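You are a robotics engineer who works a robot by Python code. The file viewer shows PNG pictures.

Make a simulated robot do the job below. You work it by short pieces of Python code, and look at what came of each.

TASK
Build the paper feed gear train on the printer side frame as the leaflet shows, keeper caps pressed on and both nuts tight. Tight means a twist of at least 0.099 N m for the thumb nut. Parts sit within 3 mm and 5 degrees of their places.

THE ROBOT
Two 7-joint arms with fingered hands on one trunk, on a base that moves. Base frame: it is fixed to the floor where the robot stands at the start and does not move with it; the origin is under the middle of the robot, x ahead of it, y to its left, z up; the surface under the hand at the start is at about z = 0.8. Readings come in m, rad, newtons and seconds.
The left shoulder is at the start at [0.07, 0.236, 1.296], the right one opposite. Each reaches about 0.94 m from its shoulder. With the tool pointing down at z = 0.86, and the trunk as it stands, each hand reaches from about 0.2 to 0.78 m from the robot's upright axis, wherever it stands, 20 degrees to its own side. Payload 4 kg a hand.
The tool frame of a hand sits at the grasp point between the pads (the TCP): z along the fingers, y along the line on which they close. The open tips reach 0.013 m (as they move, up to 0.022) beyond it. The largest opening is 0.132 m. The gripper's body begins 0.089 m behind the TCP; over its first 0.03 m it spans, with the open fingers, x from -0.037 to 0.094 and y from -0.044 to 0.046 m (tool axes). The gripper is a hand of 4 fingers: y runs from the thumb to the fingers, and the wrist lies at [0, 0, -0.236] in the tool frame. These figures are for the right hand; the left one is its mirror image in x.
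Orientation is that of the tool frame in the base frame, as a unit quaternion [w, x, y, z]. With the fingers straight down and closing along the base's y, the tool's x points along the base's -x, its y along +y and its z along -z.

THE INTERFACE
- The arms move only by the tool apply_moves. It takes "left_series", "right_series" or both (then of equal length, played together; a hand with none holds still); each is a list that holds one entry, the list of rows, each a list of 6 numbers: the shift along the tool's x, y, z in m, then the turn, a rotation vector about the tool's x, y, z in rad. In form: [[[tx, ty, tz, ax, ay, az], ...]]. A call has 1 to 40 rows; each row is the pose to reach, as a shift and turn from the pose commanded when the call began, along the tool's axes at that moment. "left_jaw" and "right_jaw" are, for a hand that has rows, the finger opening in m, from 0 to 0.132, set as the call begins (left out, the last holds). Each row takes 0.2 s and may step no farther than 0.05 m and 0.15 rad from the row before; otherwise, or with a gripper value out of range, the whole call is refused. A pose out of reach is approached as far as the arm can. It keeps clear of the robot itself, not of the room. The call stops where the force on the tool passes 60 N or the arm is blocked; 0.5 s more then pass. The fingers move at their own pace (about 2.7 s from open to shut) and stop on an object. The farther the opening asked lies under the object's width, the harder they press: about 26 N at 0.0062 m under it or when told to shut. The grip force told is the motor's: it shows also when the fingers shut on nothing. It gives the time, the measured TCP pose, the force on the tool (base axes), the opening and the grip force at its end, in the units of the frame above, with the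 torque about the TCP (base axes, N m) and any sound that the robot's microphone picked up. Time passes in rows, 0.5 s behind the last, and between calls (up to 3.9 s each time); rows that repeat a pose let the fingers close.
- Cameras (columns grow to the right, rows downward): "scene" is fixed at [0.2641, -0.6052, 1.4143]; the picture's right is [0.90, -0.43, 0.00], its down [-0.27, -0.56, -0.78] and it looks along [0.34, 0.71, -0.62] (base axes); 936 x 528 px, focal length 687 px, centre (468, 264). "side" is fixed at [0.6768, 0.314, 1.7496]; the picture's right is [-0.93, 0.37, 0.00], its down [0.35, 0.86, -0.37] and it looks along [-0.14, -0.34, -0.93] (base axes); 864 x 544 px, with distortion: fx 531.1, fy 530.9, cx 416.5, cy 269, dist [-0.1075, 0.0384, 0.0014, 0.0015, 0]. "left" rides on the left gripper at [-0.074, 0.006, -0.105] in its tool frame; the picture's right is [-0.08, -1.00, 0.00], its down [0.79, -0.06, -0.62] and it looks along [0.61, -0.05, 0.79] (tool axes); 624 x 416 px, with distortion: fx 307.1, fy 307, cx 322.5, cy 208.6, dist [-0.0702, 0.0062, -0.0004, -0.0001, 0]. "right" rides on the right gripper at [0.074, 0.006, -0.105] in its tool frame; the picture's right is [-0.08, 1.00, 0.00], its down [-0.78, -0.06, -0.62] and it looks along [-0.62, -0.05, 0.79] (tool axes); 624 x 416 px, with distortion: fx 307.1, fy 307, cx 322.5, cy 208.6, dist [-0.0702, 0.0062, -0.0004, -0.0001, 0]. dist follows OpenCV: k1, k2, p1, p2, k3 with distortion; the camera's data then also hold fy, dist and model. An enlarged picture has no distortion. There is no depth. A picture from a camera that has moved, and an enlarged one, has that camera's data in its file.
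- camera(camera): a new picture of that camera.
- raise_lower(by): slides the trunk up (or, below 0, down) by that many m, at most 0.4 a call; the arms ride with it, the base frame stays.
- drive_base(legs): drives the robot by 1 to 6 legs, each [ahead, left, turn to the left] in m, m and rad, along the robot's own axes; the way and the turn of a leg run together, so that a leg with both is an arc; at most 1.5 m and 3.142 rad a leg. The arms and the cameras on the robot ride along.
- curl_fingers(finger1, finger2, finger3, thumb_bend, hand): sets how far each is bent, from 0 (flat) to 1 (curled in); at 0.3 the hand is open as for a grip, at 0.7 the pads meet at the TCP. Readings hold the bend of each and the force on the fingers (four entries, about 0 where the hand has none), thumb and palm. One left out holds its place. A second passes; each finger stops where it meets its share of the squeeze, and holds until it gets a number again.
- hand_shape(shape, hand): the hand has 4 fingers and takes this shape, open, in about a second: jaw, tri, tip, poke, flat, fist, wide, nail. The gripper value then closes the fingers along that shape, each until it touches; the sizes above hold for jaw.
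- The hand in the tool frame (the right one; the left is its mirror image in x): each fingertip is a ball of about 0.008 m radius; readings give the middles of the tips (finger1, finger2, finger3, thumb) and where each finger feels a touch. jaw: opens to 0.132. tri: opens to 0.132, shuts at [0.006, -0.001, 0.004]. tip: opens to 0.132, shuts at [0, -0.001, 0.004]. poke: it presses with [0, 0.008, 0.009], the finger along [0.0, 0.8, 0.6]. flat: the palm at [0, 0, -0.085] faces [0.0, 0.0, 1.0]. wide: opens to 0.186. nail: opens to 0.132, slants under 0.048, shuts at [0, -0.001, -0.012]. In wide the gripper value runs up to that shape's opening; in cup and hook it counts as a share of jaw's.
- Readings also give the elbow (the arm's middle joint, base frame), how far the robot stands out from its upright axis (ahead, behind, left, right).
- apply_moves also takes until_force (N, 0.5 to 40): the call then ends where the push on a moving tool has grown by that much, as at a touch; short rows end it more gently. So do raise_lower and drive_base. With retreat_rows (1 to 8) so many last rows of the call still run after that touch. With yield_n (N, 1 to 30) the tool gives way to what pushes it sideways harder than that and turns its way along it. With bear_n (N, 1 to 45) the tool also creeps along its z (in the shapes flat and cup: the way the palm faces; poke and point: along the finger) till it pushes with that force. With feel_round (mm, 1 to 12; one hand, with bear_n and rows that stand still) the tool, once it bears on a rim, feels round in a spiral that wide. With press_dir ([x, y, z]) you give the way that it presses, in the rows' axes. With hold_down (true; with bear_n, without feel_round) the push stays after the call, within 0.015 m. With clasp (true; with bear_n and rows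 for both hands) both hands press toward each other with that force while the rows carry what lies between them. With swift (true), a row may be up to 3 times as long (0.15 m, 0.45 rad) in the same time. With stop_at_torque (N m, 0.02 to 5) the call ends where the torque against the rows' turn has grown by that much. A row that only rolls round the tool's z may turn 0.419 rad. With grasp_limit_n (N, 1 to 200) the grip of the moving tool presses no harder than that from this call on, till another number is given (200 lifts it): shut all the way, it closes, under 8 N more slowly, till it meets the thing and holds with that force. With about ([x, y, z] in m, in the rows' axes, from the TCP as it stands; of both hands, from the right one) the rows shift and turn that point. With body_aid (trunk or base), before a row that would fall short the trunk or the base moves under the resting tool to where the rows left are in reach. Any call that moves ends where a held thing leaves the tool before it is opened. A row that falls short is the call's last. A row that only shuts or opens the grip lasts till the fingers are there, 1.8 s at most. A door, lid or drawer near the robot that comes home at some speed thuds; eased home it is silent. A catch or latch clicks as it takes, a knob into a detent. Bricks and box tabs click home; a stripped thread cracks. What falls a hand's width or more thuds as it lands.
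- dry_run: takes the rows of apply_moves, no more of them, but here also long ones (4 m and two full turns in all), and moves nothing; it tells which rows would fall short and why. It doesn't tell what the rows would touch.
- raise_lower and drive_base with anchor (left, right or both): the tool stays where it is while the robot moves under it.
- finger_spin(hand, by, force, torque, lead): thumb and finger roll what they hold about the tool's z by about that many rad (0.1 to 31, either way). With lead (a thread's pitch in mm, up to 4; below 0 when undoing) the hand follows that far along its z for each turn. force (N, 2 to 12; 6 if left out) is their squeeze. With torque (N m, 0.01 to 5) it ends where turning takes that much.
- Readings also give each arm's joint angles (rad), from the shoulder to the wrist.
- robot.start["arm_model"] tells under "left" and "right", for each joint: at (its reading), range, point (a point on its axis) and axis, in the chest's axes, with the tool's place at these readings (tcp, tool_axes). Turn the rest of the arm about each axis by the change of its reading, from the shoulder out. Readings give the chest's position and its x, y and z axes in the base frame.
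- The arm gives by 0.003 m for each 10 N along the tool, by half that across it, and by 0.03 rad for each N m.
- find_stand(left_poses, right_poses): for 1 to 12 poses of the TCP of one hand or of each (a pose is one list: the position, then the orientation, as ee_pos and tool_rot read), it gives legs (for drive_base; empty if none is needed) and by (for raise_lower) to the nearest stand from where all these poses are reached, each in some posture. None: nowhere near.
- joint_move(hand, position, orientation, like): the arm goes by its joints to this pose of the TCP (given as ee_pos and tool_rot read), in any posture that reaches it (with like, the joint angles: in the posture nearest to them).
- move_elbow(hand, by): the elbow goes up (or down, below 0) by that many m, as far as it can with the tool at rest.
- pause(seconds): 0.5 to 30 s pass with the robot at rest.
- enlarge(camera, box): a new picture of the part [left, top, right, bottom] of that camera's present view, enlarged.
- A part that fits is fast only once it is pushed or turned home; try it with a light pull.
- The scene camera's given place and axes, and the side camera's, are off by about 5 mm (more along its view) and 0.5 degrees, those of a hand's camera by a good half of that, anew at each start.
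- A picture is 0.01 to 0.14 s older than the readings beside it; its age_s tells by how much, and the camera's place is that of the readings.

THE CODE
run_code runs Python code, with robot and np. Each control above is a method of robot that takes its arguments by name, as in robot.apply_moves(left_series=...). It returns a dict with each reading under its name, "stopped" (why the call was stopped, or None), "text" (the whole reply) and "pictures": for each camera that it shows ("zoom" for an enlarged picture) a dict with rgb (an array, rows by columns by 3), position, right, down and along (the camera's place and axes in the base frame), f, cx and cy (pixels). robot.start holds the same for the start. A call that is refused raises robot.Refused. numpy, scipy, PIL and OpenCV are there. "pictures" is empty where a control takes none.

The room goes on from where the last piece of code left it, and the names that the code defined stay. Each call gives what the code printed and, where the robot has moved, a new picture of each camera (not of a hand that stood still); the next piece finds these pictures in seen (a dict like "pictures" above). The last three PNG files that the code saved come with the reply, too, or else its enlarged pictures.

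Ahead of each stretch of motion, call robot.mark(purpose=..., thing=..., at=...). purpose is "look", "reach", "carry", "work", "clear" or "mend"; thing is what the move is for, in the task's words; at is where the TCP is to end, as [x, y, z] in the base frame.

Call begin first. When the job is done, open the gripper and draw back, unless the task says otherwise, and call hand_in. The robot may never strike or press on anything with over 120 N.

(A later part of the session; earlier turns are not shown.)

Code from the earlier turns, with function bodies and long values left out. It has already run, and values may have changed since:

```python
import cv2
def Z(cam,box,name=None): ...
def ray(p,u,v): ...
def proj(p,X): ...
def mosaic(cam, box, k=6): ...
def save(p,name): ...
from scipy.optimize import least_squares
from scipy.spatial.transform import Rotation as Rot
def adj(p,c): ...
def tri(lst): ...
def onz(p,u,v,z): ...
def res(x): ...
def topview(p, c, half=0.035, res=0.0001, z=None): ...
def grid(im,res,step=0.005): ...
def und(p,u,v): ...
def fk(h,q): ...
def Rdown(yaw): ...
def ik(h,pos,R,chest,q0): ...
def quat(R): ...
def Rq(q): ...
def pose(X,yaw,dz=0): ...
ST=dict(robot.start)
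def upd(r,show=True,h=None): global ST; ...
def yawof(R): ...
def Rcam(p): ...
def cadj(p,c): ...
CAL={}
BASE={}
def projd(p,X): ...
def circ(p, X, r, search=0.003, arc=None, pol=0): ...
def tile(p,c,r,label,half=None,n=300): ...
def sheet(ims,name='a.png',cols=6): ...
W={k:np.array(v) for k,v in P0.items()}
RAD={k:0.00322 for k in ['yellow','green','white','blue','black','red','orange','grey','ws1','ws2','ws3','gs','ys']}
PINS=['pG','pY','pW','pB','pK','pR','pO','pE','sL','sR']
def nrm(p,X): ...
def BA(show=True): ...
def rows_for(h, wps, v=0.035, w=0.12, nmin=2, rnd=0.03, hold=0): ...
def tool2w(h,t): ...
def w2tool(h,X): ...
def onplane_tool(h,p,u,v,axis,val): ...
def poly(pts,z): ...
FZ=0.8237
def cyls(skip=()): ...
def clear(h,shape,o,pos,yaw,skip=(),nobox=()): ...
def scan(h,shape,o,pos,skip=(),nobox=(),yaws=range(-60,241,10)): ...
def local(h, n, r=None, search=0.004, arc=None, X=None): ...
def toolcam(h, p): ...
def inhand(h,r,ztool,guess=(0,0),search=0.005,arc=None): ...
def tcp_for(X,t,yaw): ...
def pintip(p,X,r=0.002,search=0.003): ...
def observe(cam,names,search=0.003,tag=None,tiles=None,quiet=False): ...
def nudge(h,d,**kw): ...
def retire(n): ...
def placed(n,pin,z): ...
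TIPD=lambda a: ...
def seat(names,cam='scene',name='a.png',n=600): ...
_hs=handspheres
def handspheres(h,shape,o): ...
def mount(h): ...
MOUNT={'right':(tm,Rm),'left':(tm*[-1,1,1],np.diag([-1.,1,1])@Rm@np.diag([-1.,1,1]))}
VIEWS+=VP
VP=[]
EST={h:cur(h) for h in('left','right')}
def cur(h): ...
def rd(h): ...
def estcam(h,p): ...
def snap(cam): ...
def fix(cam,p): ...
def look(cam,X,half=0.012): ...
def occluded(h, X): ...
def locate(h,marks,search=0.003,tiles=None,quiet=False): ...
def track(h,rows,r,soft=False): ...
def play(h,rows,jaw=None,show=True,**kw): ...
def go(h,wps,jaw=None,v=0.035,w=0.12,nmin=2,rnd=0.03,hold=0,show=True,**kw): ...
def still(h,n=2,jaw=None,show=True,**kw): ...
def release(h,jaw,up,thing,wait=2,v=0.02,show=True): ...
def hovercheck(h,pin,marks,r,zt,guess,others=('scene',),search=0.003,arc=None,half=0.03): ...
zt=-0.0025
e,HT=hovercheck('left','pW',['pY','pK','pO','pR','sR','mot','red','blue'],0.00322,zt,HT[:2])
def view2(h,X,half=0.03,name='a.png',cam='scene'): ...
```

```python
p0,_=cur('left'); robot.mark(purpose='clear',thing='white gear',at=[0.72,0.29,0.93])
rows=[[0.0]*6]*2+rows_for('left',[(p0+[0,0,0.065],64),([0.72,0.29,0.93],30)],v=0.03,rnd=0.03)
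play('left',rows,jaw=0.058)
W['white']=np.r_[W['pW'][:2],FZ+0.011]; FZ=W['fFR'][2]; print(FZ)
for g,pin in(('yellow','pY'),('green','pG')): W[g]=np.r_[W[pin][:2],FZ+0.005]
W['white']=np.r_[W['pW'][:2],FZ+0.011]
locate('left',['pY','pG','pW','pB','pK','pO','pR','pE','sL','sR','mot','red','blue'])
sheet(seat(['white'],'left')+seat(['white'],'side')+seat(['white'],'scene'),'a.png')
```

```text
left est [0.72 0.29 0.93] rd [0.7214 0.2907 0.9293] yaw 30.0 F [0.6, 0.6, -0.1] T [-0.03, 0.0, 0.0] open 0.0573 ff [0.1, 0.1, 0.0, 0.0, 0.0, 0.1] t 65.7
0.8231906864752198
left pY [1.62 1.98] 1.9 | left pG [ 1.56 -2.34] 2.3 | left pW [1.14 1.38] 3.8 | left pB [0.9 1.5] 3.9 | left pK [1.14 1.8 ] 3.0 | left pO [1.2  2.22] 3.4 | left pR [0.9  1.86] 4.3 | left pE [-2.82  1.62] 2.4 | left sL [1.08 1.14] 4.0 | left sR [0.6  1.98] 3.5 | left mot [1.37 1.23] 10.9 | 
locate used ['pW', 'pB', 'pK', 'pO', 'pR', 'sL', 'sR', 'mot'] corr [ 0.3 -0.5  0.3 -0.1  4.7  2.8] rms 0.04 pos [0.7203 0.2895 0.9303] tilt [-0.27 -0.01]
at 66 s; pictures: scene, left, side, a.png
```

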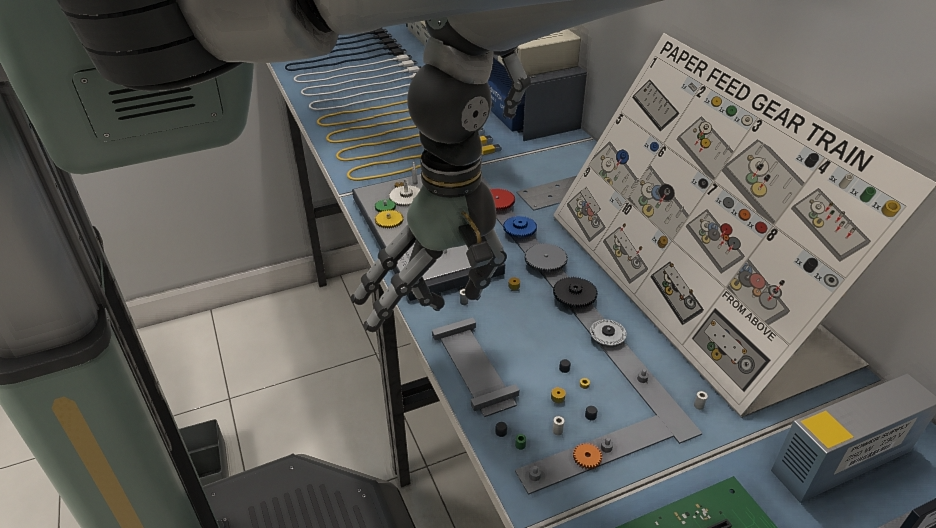

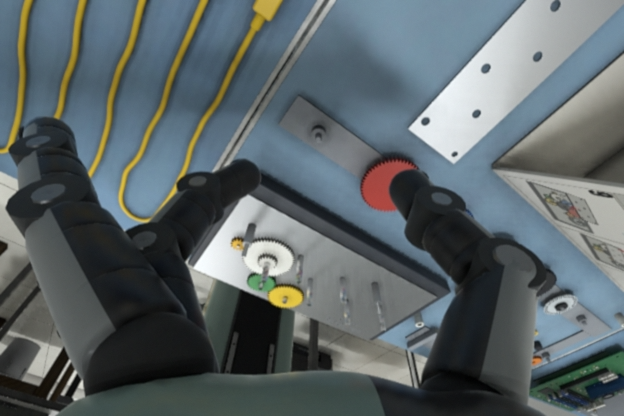

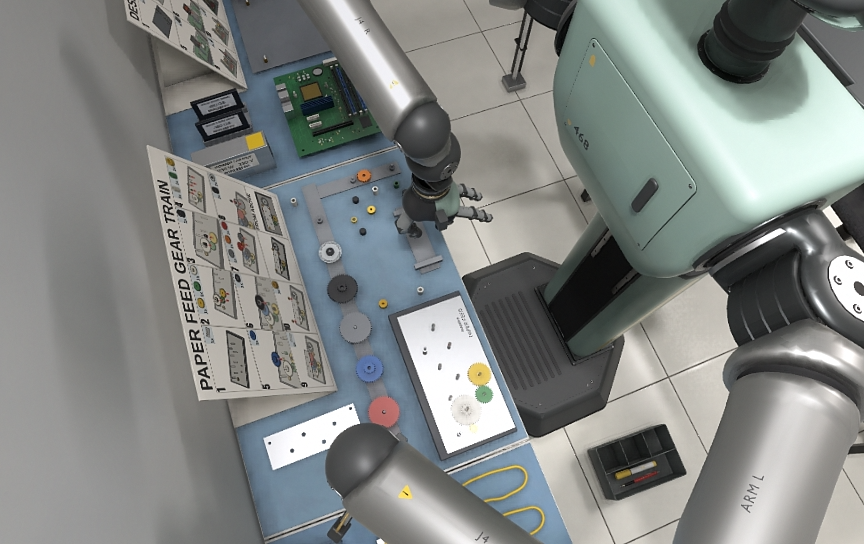

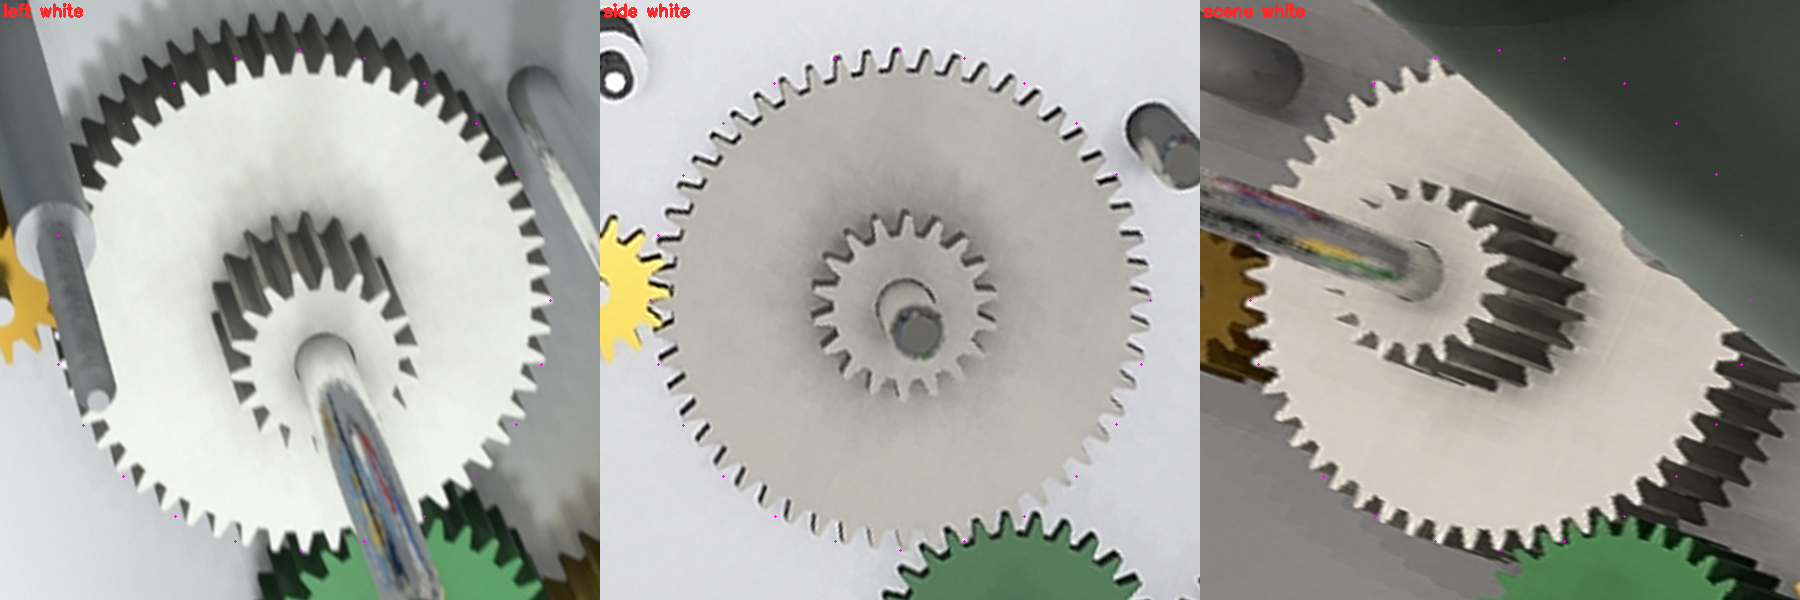

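```python
for n in('cap1','cap2','cap3'): RAD[n]=0.0055
T=[]
vs=observe('scene',['cap1','cap2','cap3'],0.002,tiles=T); vd=observe('side',['cap2','cap3'],0.002,tiles=T)
for vv in VIEWS:
    for n in('cap1','cap2','cap3'):
        if vv.get('pre') and not(n=='cap1' and vv['cam']=='side'): vv['obs'].pop(n,None)
VIEWS+=[vs,vd]
locate('right',['pY','pG','pW','pB','pK','pO','pR','pE','sL','sR','mot','nutA','black','grey'],quiet=True)
X=W['cap1']; robot.mark(purpose='reach',thing='keeper cap',at=[float(X[0]),float(X[1]),0.814])
go('right',[([X[0],X[1]+0.01,0.86],92),([X[0],X[1],0.835],92)],jaw=0.026,v=0.03)
locate('right',['gs','ws2','nutB','ys','orange','nutA','ws1','black','grey','pE','pO','sR'],tiles=T)
v=observe('right',['cap1','cap2','cap3'],0.003,tiles=T); print(ST['right_fingertips'])
sheet(T,'a.png',7)
```

```text
scene cap1 [-0.1   0.16] 4.8 | scene cap2 [0.56 0.14] 7.1 | scene cap3 [0.6  0.37] 7.0 | 
side cap2 [ 0.17 -0.9 ] 7.3 | side cap3 [ 0.13 -0.73] 7.4 | 

locate used ['pY', 'pG', 'pK', 'pO', 'pR', 'pE', 'sR', 'mot', 'nutA', 'black', 'grey'] corr [-0.7  0.2 -0.2  0.8 -0.4 -0.1] rms 0.09 pos [ 0.5008 -0.0606  0.8939] tilt [0.2  0.02]
right est [ 0.4961 -0.1903  0.835 ] rd [ 0.4973 -0.1911  0.8371] yaw 92.1 F [0.2, -0.6, -0.8] T [0.01, 0.03, -0.02] open 0.0242 ff [0.0, 0.0, 0.0, 0.0, 0.0, 0.0] t 67.6
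right gs [-1.13 -1.3 ] 9.0 | right ws2 [-1.8 -1.4] 13.9 | right nutB [-1.97 -1.9 ] 12.3 | right ys [-2.4  -1.94] 13.8 | right orange [-2.   -0.73] 12.0 | right ws1 [-3.21 -2.97] 7.7 | right black [-2.94 -3.3 ] 6.0 | 
locate used ['gs', 'ws2', 'nutB', 'ys', 'orange'] corr [ 0.9  0.6  1.8 -2.2 -0.3  2. ] rms 0.02 pos [ 0.497  -0.1898  0.8368] tilt [ 0.02 -0.13]
right cap1 [-0.17 -0.03] 6.4 | right cap2 [0.7  0.03] 7.7 | right cap3 [0.8 0.4] 5.8 | 
[[0.023, 0.1019, -0.0116], [-0.0002, 0.0202, 0.0051], [-0.0225, 0.1037, -0.0132], [-0.0001, -0.0221, 0.004]]
at 68 s; pictures: scene, right, side, a.png
```

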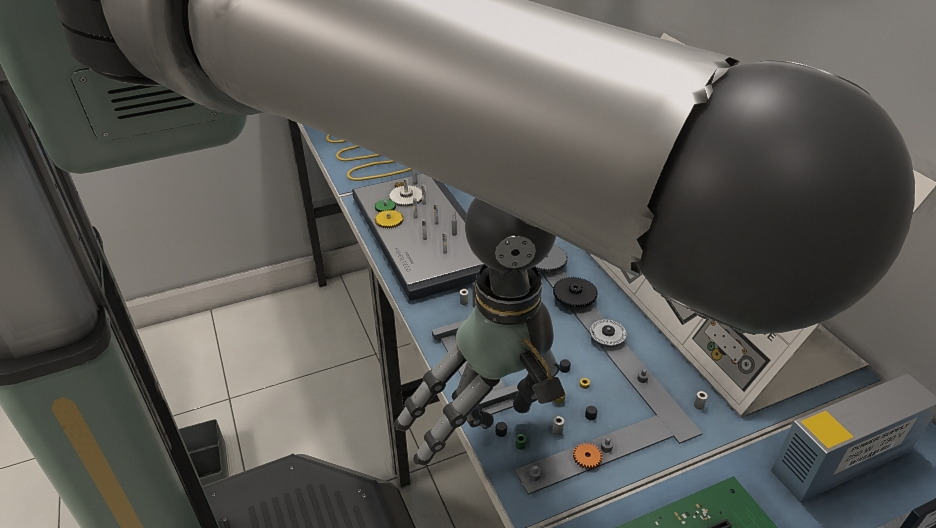

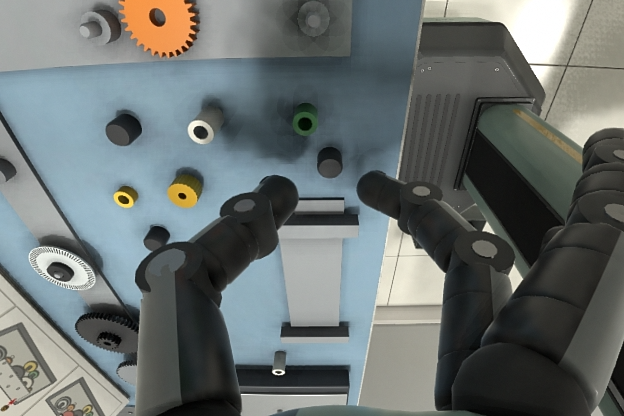

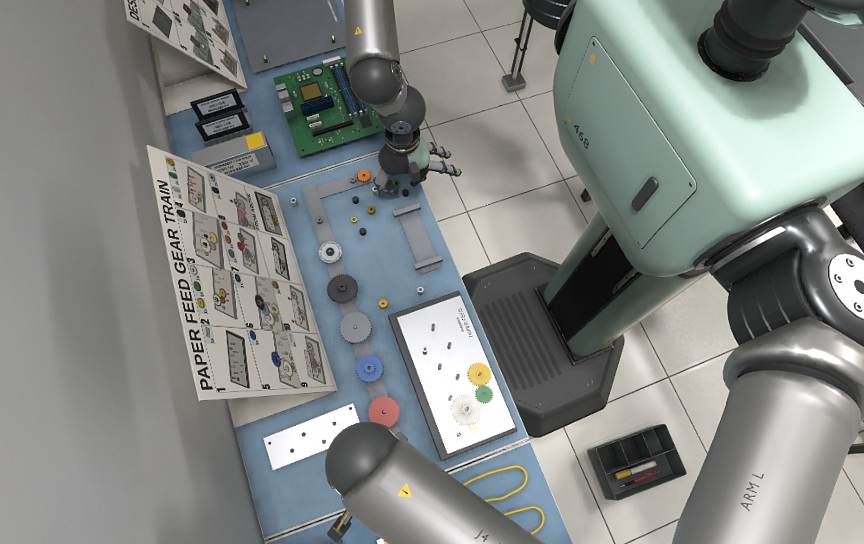

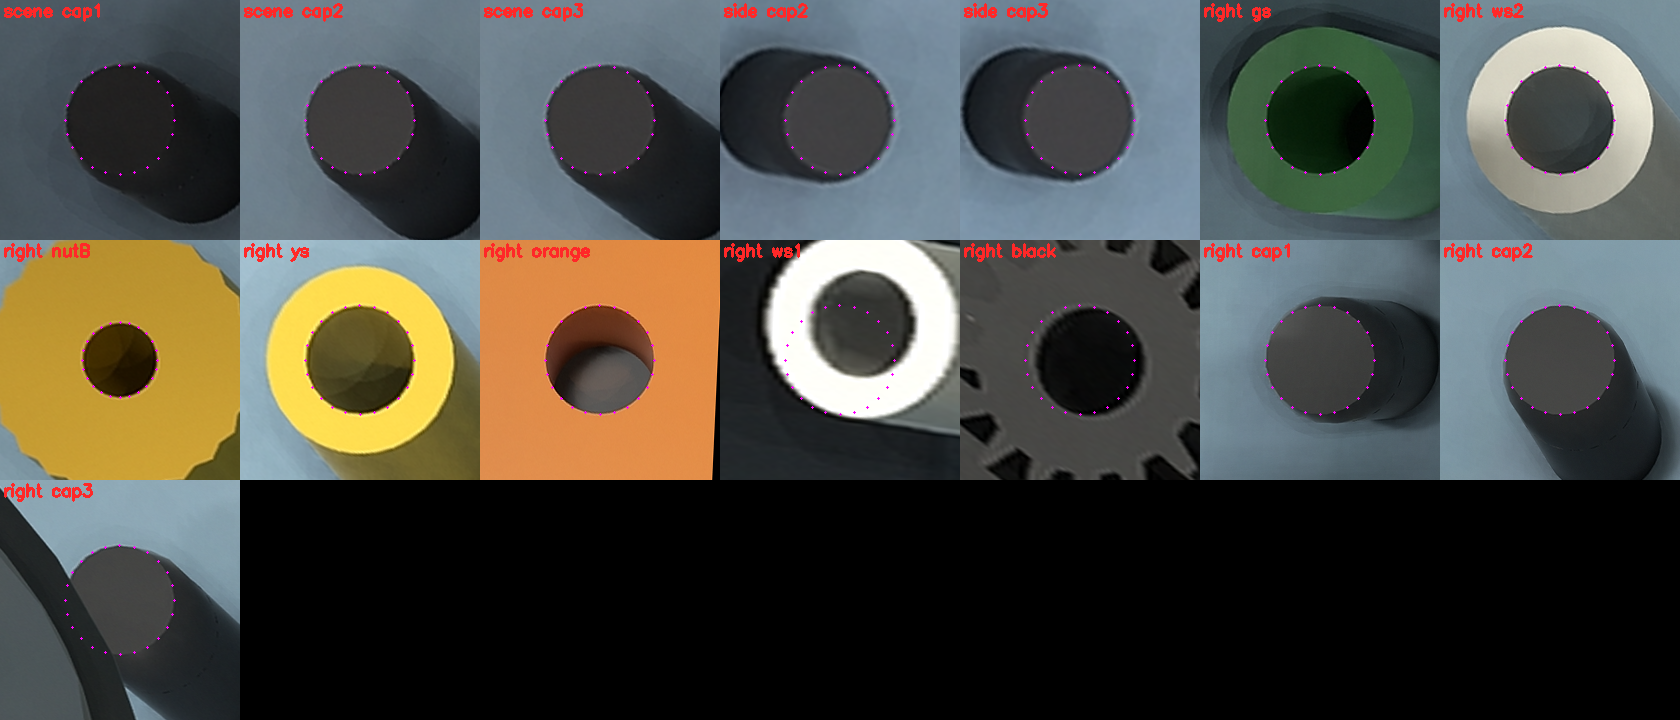

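```python
VP[-1]['obs'].update({k:v['obs'][k] for k in('cap1','cap2','cap3')})
def flush(show=False):
    global VP,VIEWS
    for vv in VP: VIEWS.append(vv)
    VP=[]
flush(); W0=dict(W); BA(show=False)
print({n:(np.round(W[n],4).tolist(),np.round((W[n]-W0[n])*1000,1).tolist()) for n in('cap1','cap2','cap3','pY','gs','ys','ws1')})
locate('right',['gs','ws2','nutB','ys','orange','cap1','cap2'],quiet=True); VP.pop()
def balls(h,name='a.png'):
    snap(h); ims=[]
    for i,r in((1,0.008),(3,0.0098)):
        c=tool2w(h,ST[h+'_fingertips'][i]); p=look(h,c,0.014); im=p['rgb'].copy()
        d=c-p['position']; d/=np.linalg.norm(d); e1=np.cross(d,[0,0,1.]); e1/=np.linalg.norm(e1); e2=np.cross(d,e1)
        for t in np.linspace(0,2*np.pi,48,endpoint=False):
            u,w=proj(p,c+r*(np.cos(t)*e1+np.sin(t)*e2)); cv2.circle(im,(int(u),int(w)),1,(255,0,255),-1)
        ims.append((np.clip((im/255.)**0.6,0,1)*255).astype(np.uint8))
    hh=min(i.shape[0] for i in ims); save(np.hstack([i[:hh] for i in ims]),name)
balls('right')
```

```text
scene [-1.1339  0.2157 11.8004 -3.6444 -3.9245  2.7008]
side [-0.6858 -2.2057  1.8712 -4.8476  0.8235  2.7113]
right [-1.9089 -3.4579 -1.4755  0.521  -2.565   2.1991]
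left [-1.1394  0.9198 -3.8192  0.0411 -3.2302 -1.8039]
{'cap1': ([0.4961, -0.1904, 0.8102], [-0.0, -0.0, 0.2]), 'cap2': ([0.5954, -0.2138, 0.8104], [0.4, -0.2, 0.5]), 'cap3': ([0.606, -0.1418, 0.8105], [0.4, -0.2, 0.5]), 'pY': ([0.5143, 0.2024, 0.8352], [-0.1, 0.0, -0.3]), 'gs': ([0.5066, -0.2146, 0.8113], [0.2, 0.1, -0.2]), 'ys': ([0.6134, -0.1731, 0.8053], [0.2, 0.1, -0.3]), 'ws1': ([0.5488, 0.0163, 0.8173], [0.1, 0.1, -0.2])}

locate used ['gs', 'ws2', 'nutB', 'ys', 'orange', 'cap2'] corr [ 0.4 -0.2  0.2  1.2  1.5  0.1] rms 0.02 pos [ 0.4975 -0.19    0.837 ] tilt [-0.07 -0.06]
at 68 s; pictures: a.png
```

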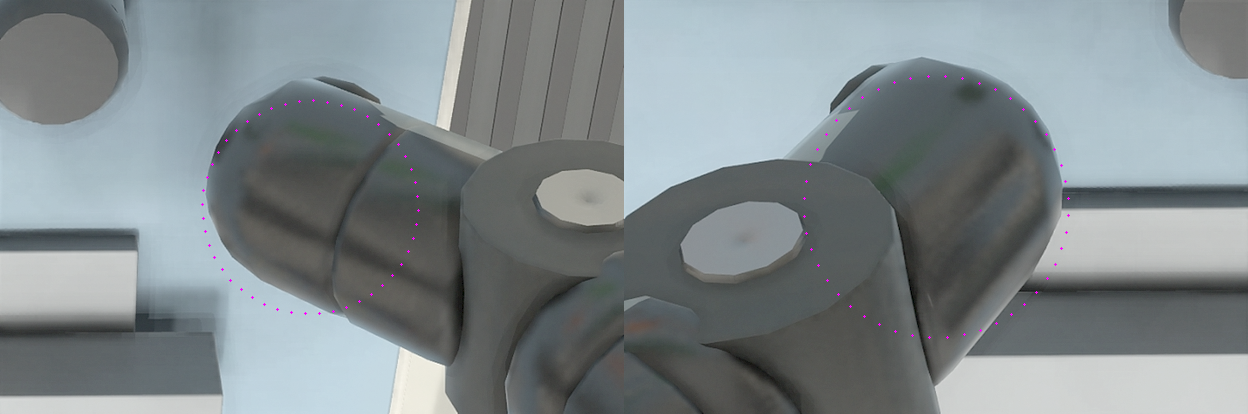

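```python
tg=tcp_for(W['cap1'],[0.0005,0.0,0],92)
r=go('right',[([tg[0],tg[1],0.824],92),([tg[0],tg[1],0.809],92)],v=0.004,rnd=0.004,until_force=3)
print(r['right_fingertips'])
locate('right',['gs','ws2','nutB','ys','orange','cap1','cap2'],quiet=True); print(w2tool('right',W['cap1']))
view2('right',W['cap1'],0.025)
```

```text
right est [ 0.4961 -0.1899  0.8144] rd [ 0.4949 -0.1906  0.8144] yaw 92.1 F [0.9, 0.6, 0.3] T [-0.01, 0.05, -0.02] open 0.0253 ff [0.0, 0.0, 0.1, 0.1, 0.0, 0.1] t 69.8
  TEXT: ["stopped in row 9 (right hand): the force on the tool changed by as much as was asked; the commanded pose now lies on the row's line, as far along as the tool got"]
[[0.023, 0.1019, -0.0116], [0.0005, 0.0211, 0.0052], [-0.0225, 0.1037, -0.0132], [0.0001, -0.023, 0.0037]]

locate used ['gs', 'ws2', 'nutB', 'ys', 'orange', 'cap2'] corr [-0.8  1.   1.  -1.2 -0.1  1.6] rms 0.03 pos [ 0.4953 -0.1889  0.8154] tilt [ 0.01 -0.07]
[ 0.0015 -0.0008  0.0052]
at 70 s; pictures: scene, right, side, a.png
```

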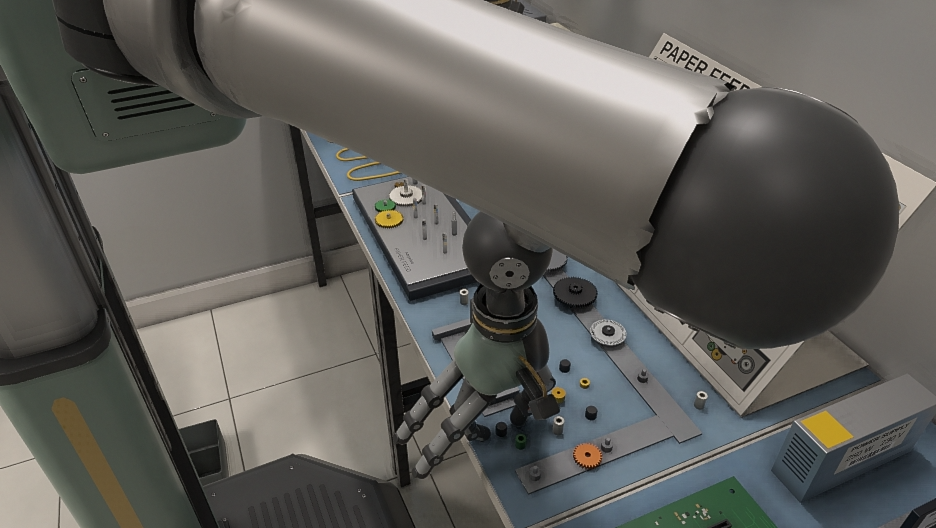

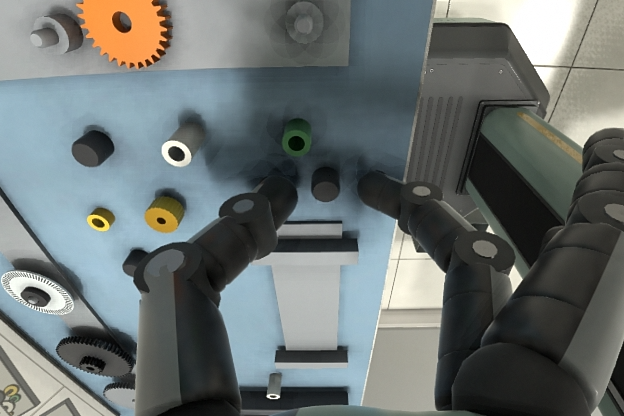

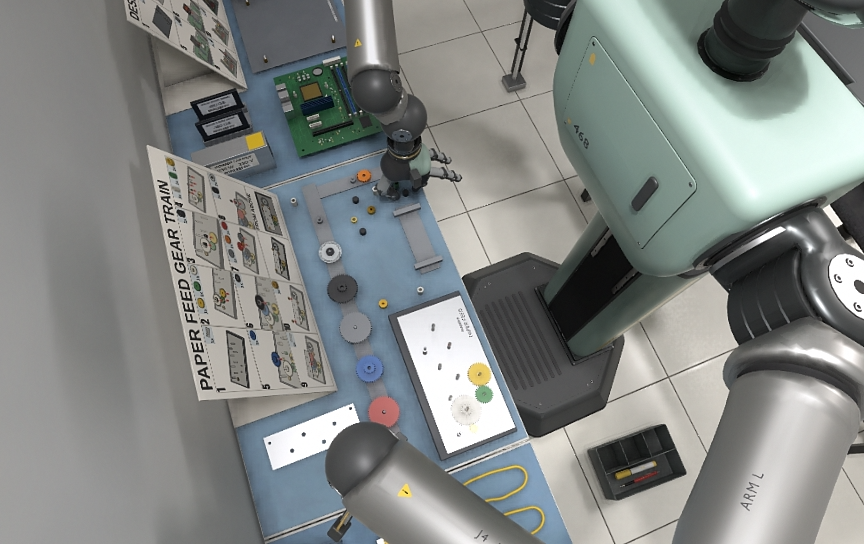

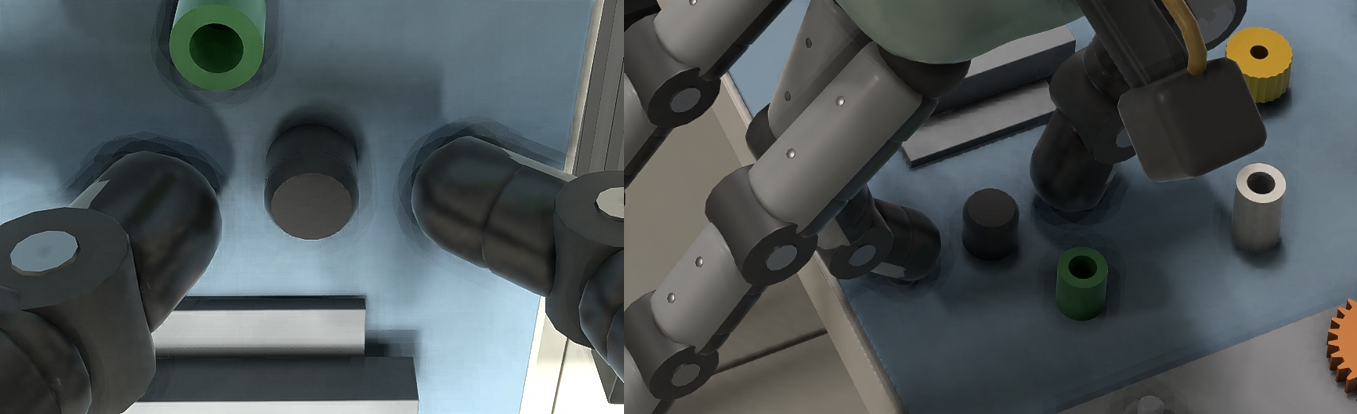

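```python
r=play('right',[[0.001,0,0.0003,0,0,0]]*2,jaw=0.0,grasp_limit_n=6); print(r['right_fingertips'])
snap('right'); a0=Z('right',[270,145,380,218])
robot.mark(purpose='carry',thing='keeper cap',at=[0.514,0.202,0.845])
r=nudge('right',[[0,0,0.02]],v=0.008); print(r['right_fingertips'])
snap('right'); a=Z('right',[270,145,380,218]); snap('scene'); b=look('scene',tool2w('right',[0,0,0.008]),0.012)
save(np.hstack([a0['rgb'],a['rgb'],b['rgb'][57:57+a['rgb'].shape[0],150:-150]]),'a.png')
```

```text
right est [ 0.4953 -0.1899  0.8151] rd [ 0.4965 -0.191   0.8145] yaw 92.1 F [0.1, 0.2, 4.2] T [0.02, -0.1, 0.01] open 0.0073 ff [0.0, 1.2, 0.1, 0.0, 4.9, 0.1] t 70.7
[[0.023, 0.1019, -0.0116], [-0.0002, 0.0126, 0.0059], [-0.0225, 0.1037, -0.0132], [-0.0005, -0.0143, 0.0037]]
right est [ 0.4953 -0.1899  0.8351] rd [ 0.4962 -0.1916  0.8341] yaw 92.1 F [-0.3, -0.2, -0.3] T [0.0, -0.04, -0.02] open 0.008 ff [0.1, 5.9, 0.1, 0.1, 5.6, 0.0] t 72.7
[[0.0226, 0.0784, 0.0042], [-0.0003, 0.0113, 0.0043], [-0.0235, 0.079, 0.0021], [-0.0002, -0.0148, 0.0042]]
at 73 s; pictures: scene, right, side, a.png
```

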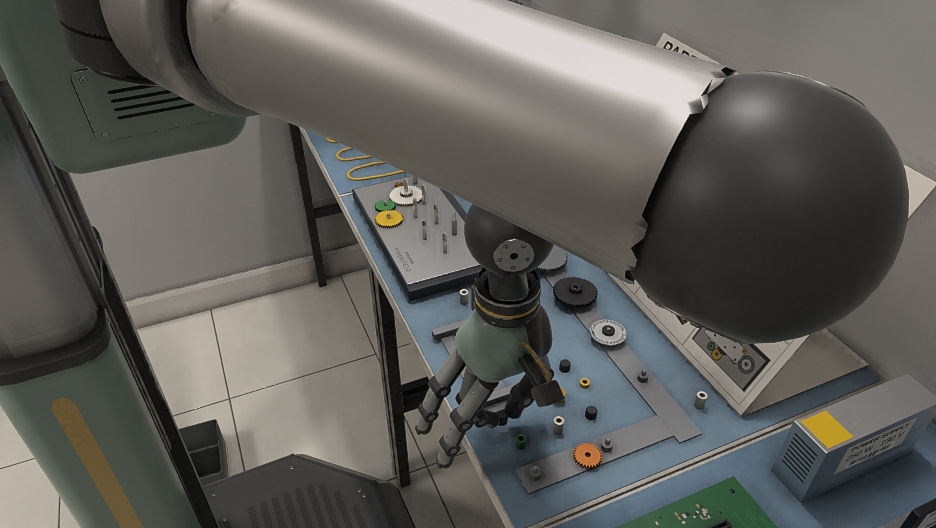

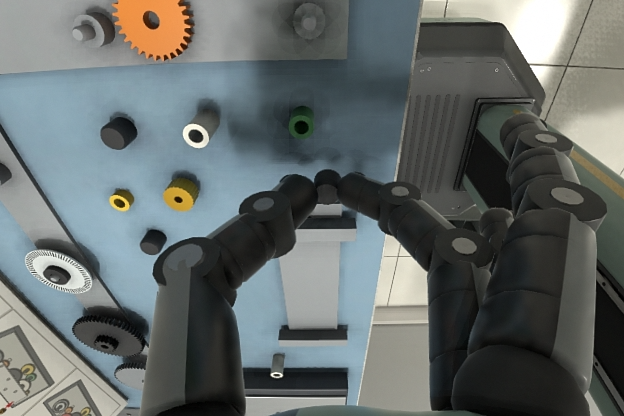

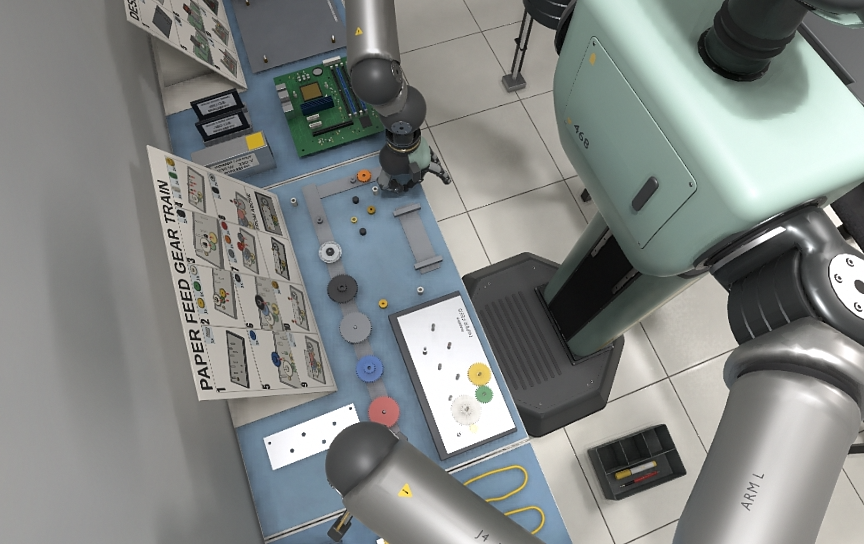

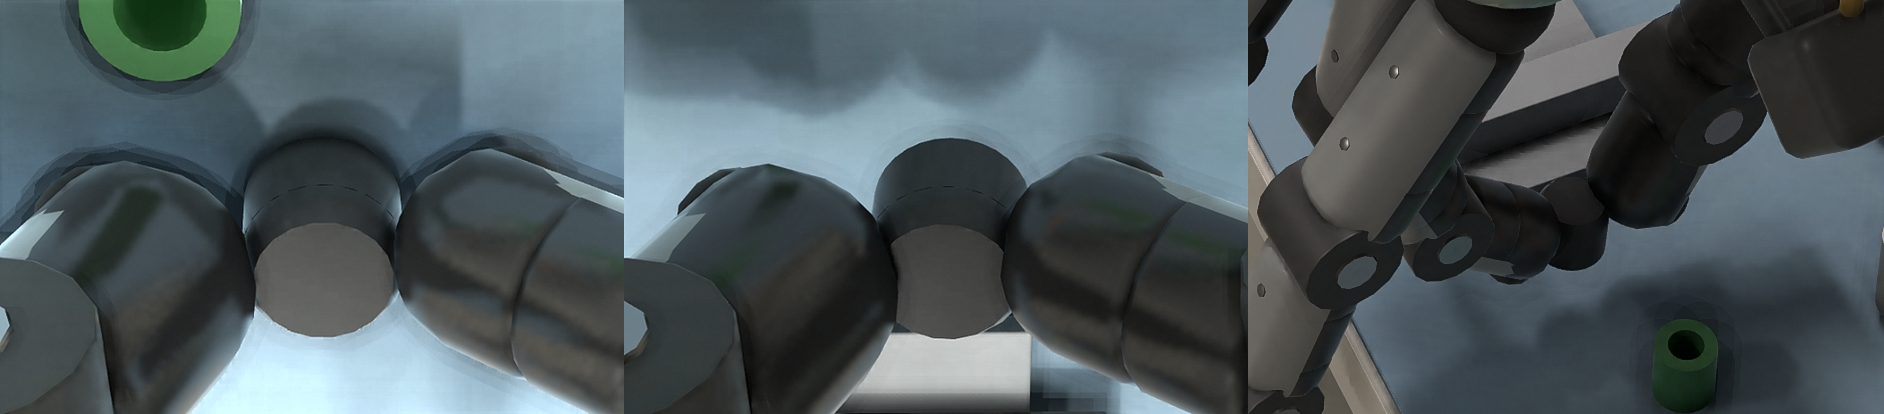

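```python
zt=0.005
t1,s1,im1=inhand('right',0.0055,zt,(0,0),0.003,arc=[(-50,50),(130,230)]); t2,s2,im2=inhand('right',0.0065,zt+0.011,(0,0),0.003,arc=[(110,250)]); print(t1,s1,t2,s2)
save(np.hstack([im1,im2]),'b.png')
p0,_=cur('right'); retire('cap1')
tg=tcp_for(W['pY']+[0,0,0.004],t2,48)
go('right',[([p0[0],p0[1]+0.03,0.89],85),([tg[0],tg[1],0.89],48),(tg,48)],v=0.04,rnd=0.04)
ALL=['pY','pG','pW','pB','pK','pO','pR','pE','sL','sR','mot','red','blue']
e,HT=hovercheck('right','pY',[n for n in ALL if n!='pY'],0.0065,zt+0.011,t2[:2],others=(),arc=[(110,250)],half=0.02)
def overlay(cam,circles,half=0.015,gamma=0.7):
    snap(cam); p=look(cam,circles[0][0],half); im=(np.clip((p['rgb']/255.)**gamma,0,1)*255).astype(np.uint8)
    for (c,r),col in zip(circles,[(255,0,255),(0,255,0),(0,255,255),(255,255,0)]*3):
        for t in np.linspace(0,2*np.pi,28,endpoint=False):
            u,w=proj(p,np.array(c)+r*np.array([np.cos(t),np.sin(t),0])); cv2.circle(im,(int(round(u)),int(round(w))),1,col,-1)
    h,w=im.shape[:2]; u,v_=proj(p,circles[0][0]); k=int(min(h/2,half*p['f']/np.linalg.norm(np.array(circles[0][0])-p['position'])))
    u=int(np.clip(u,k,w-k)); v_=int(np.clip(v_,k,h-k))
    return cv2.resize(im[v_-k:v_+k,u-k:u+k],(500,500),interpolation=cv2.INTER_CUBIC)
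cs=[(tool2w('right',HT),0.0065),(W['pY'],0.002),(tool2w('right',t1),0.0055)]
save(np.hstack([overlay(c,cs) for c in('right','scene','left')]),'c.png')
```

```text
[ 0.0004 -0.0005  0.005 ] 7.7133331298828125 [0.0003 0.0001 0.016 ] 11.310380935668945
right est [0.5145 0.2026 0.8552] rd [0.5158 0.2049 0.8542] yaw 48.2 F [0.9, -0.3, 0.7] T [0.0, 0.01, -0.02] open 0.0083 ff [0.1, 5.3, 0.1, 0.1, 5.0, 0.0] t 76.2

locate used ['pG', 'pR', 'sL', 'mot'] corr [ 1.3  3.  -1.8 -0.4 -0.3  0.6] rms 0.04 pos [0.5158 0.2056 0.8533] tilt [ 0.02 -0.02]
in hand [0.0002 0.0001 0.016 ] 7.6 hand cam: hole-pin mm [1.29 3.15 2.17]
at 76 s; pictures: scene, right, side, b.png, a.png, c.png
```

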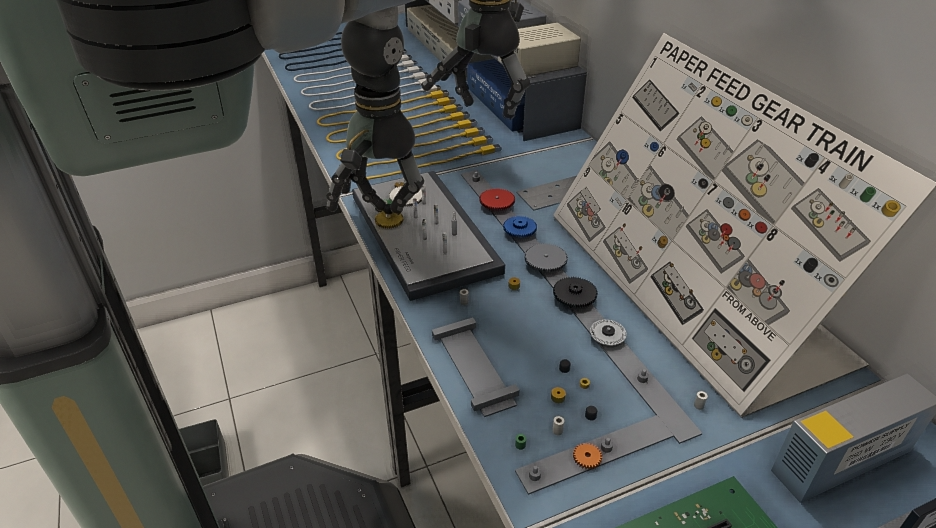

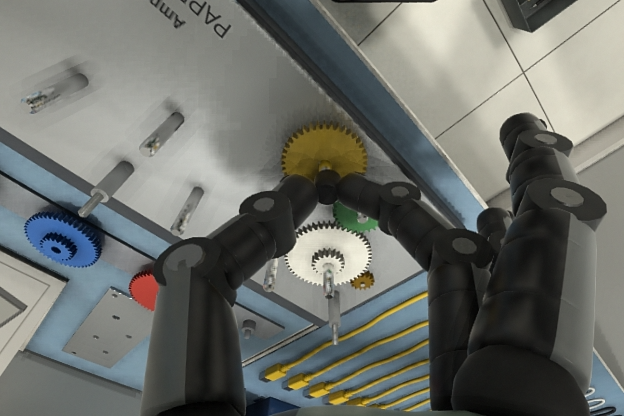

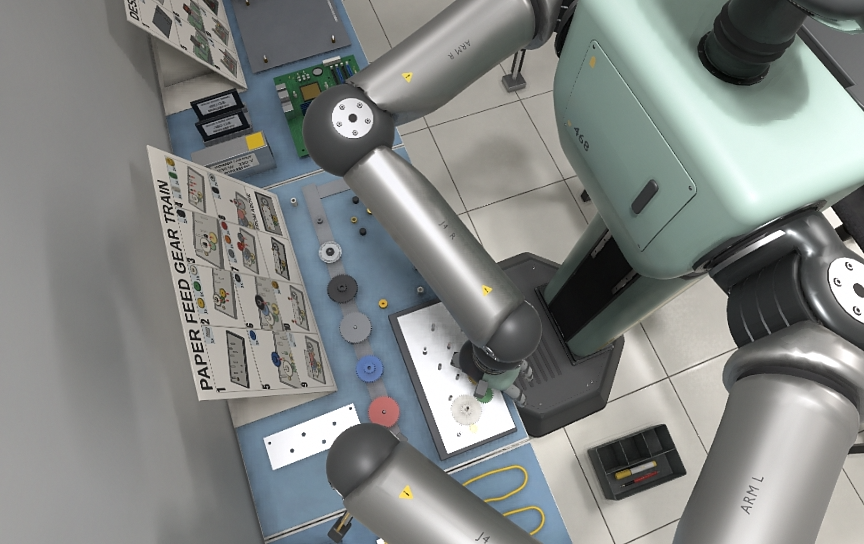

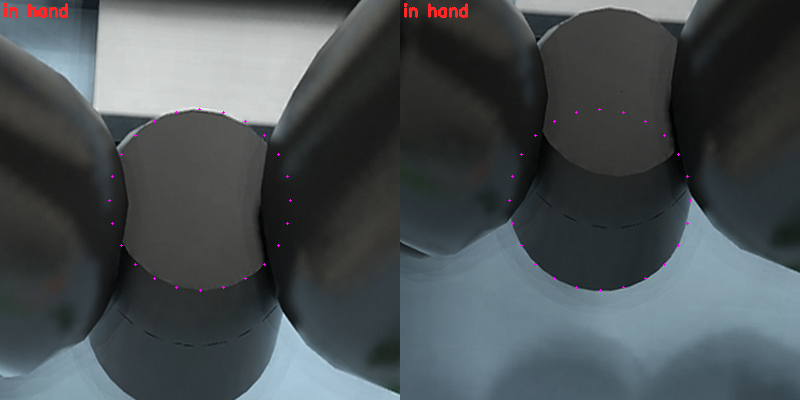

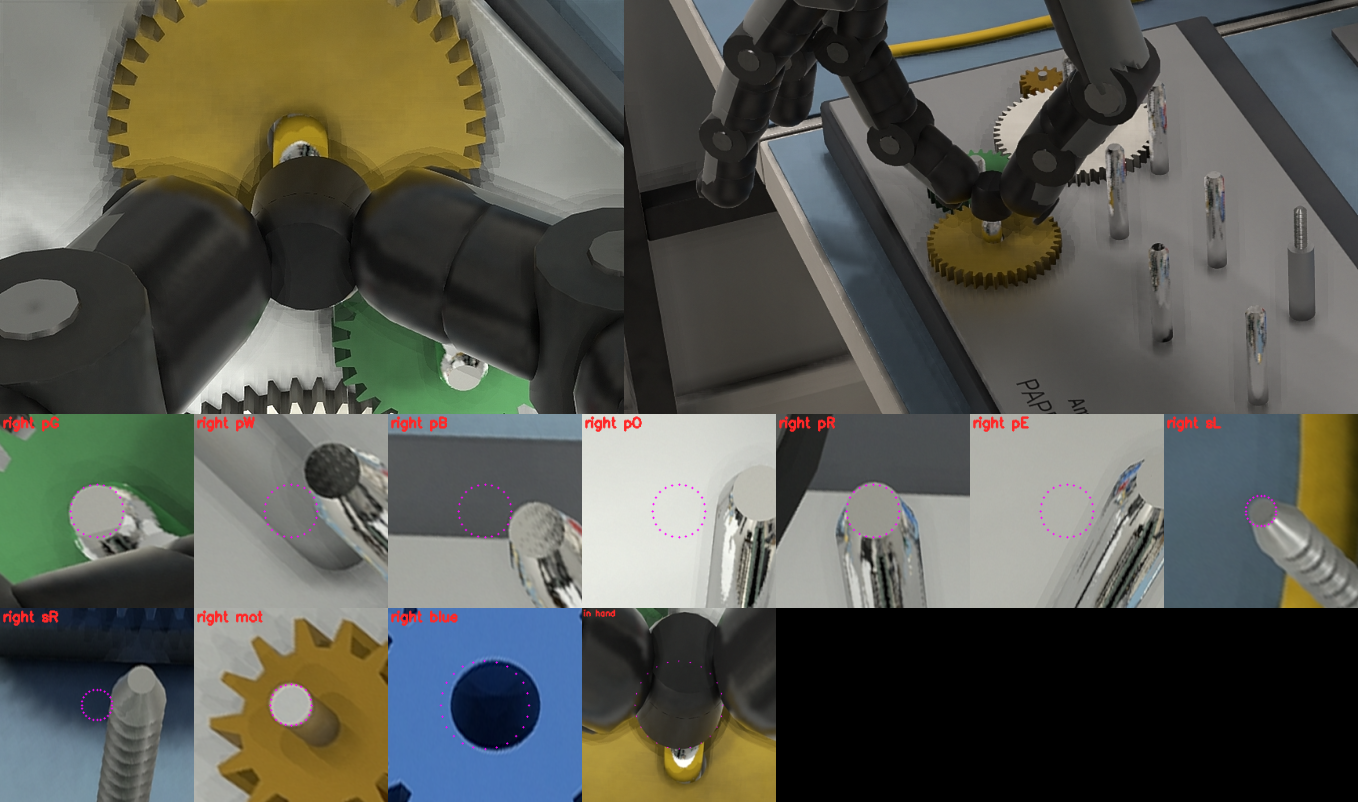

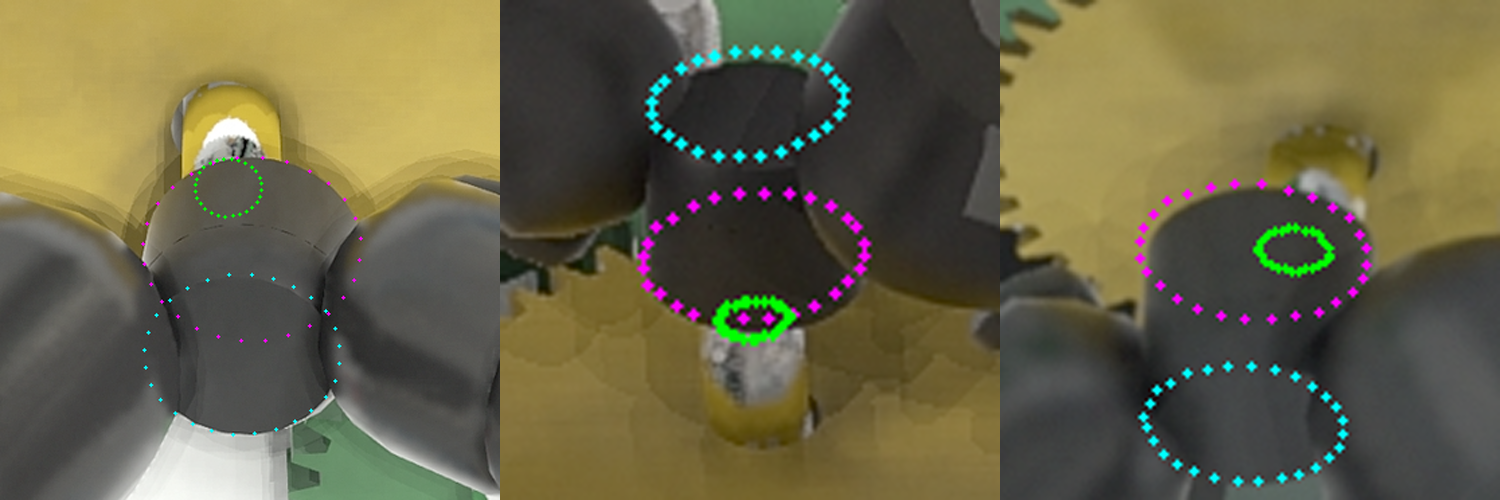

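```python
VP.pop()
_track=track
def track(h,rows,r,soft=False):
    p0,_=cur(h); _track(h,rows,r,soft)
    L=np.linalg.norm(EST[h][0]-p0); s2=0.0006**2+(0.005*L)**2; k=s2/(s2+0.0008**2)
    if L>0.04: EST[h]=(EST[h][0]+k*(rd(h)[0]-EST[h][0]),EST[h][1])
_locate=locate
def locate(h,marks,search=0.004,tiles=None,quiet=True):
    n=len(VP); d=_locate(h,marks,search,None,True)
    del VP[n:]
    return _locate(h,marks,0.0012 if d is not None else 0.006,tiles,quiet)
locate('left',ALL); VP.pop()
e,HT=hovercheck('right','pY',[n for n in ALL if n!='pY'],0.0065,zt+0.011,t2[:2],others=(),arc=[(110,250)],half=0.02)
cs=[(tool2w('right',HT),0.0065),(W['pY'],0.002),(tool2w('right',t1),0.0055)]
save(np.hstack([overlay(c,cs) for c in('right','scene','left')]),'c.png')
```

```text
locate used ['pW', 'pO', 'pR', 'pE', 'sL', 'sR', 'mot'] corr [-0.8  0.9 -0.7 -0.  -1.1  1.5] rms 0.04 pos [0.7195 0.2904 0.9296] tilt [-0.2  -0.01]

locate used ['pW', 'pO', 'pR', 'pE', 'sL', 'sR', 'mot'] corr [ 0.   0.1 -0.1 -0.1  0.9  0.5] rms 0.03 pos [0.7195 0.2905 0.9295] tilt [-0.25 -0.01]

locate used ['pG', 'pO', 'pR', 'pE', 'sL', 'sR', 'mot', 'blue'] corr [ 0.3  0.1 -0.3  1.6 -0.9  1.7] rms 0.04 pos [0.516  0.2057 0.853 ] tilt [0.07 0.07]

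locate used ['pG', 'pO', 'pR', 'pE', 'sL', 'sR', 'mot', 'blue'] corr [ 0.   0.  -0.   0.  -0.1 -0.2] rms 0.04 pos [0.516  0.2057 0.853 ] tilt [0.07 0.07]
in hand [0.0002 0.0001 0.016 ] 7.8 hand cam: hole-pin mm [1.59 3.28 1.83]
at 76 s; pictures: a.png, c.png
```

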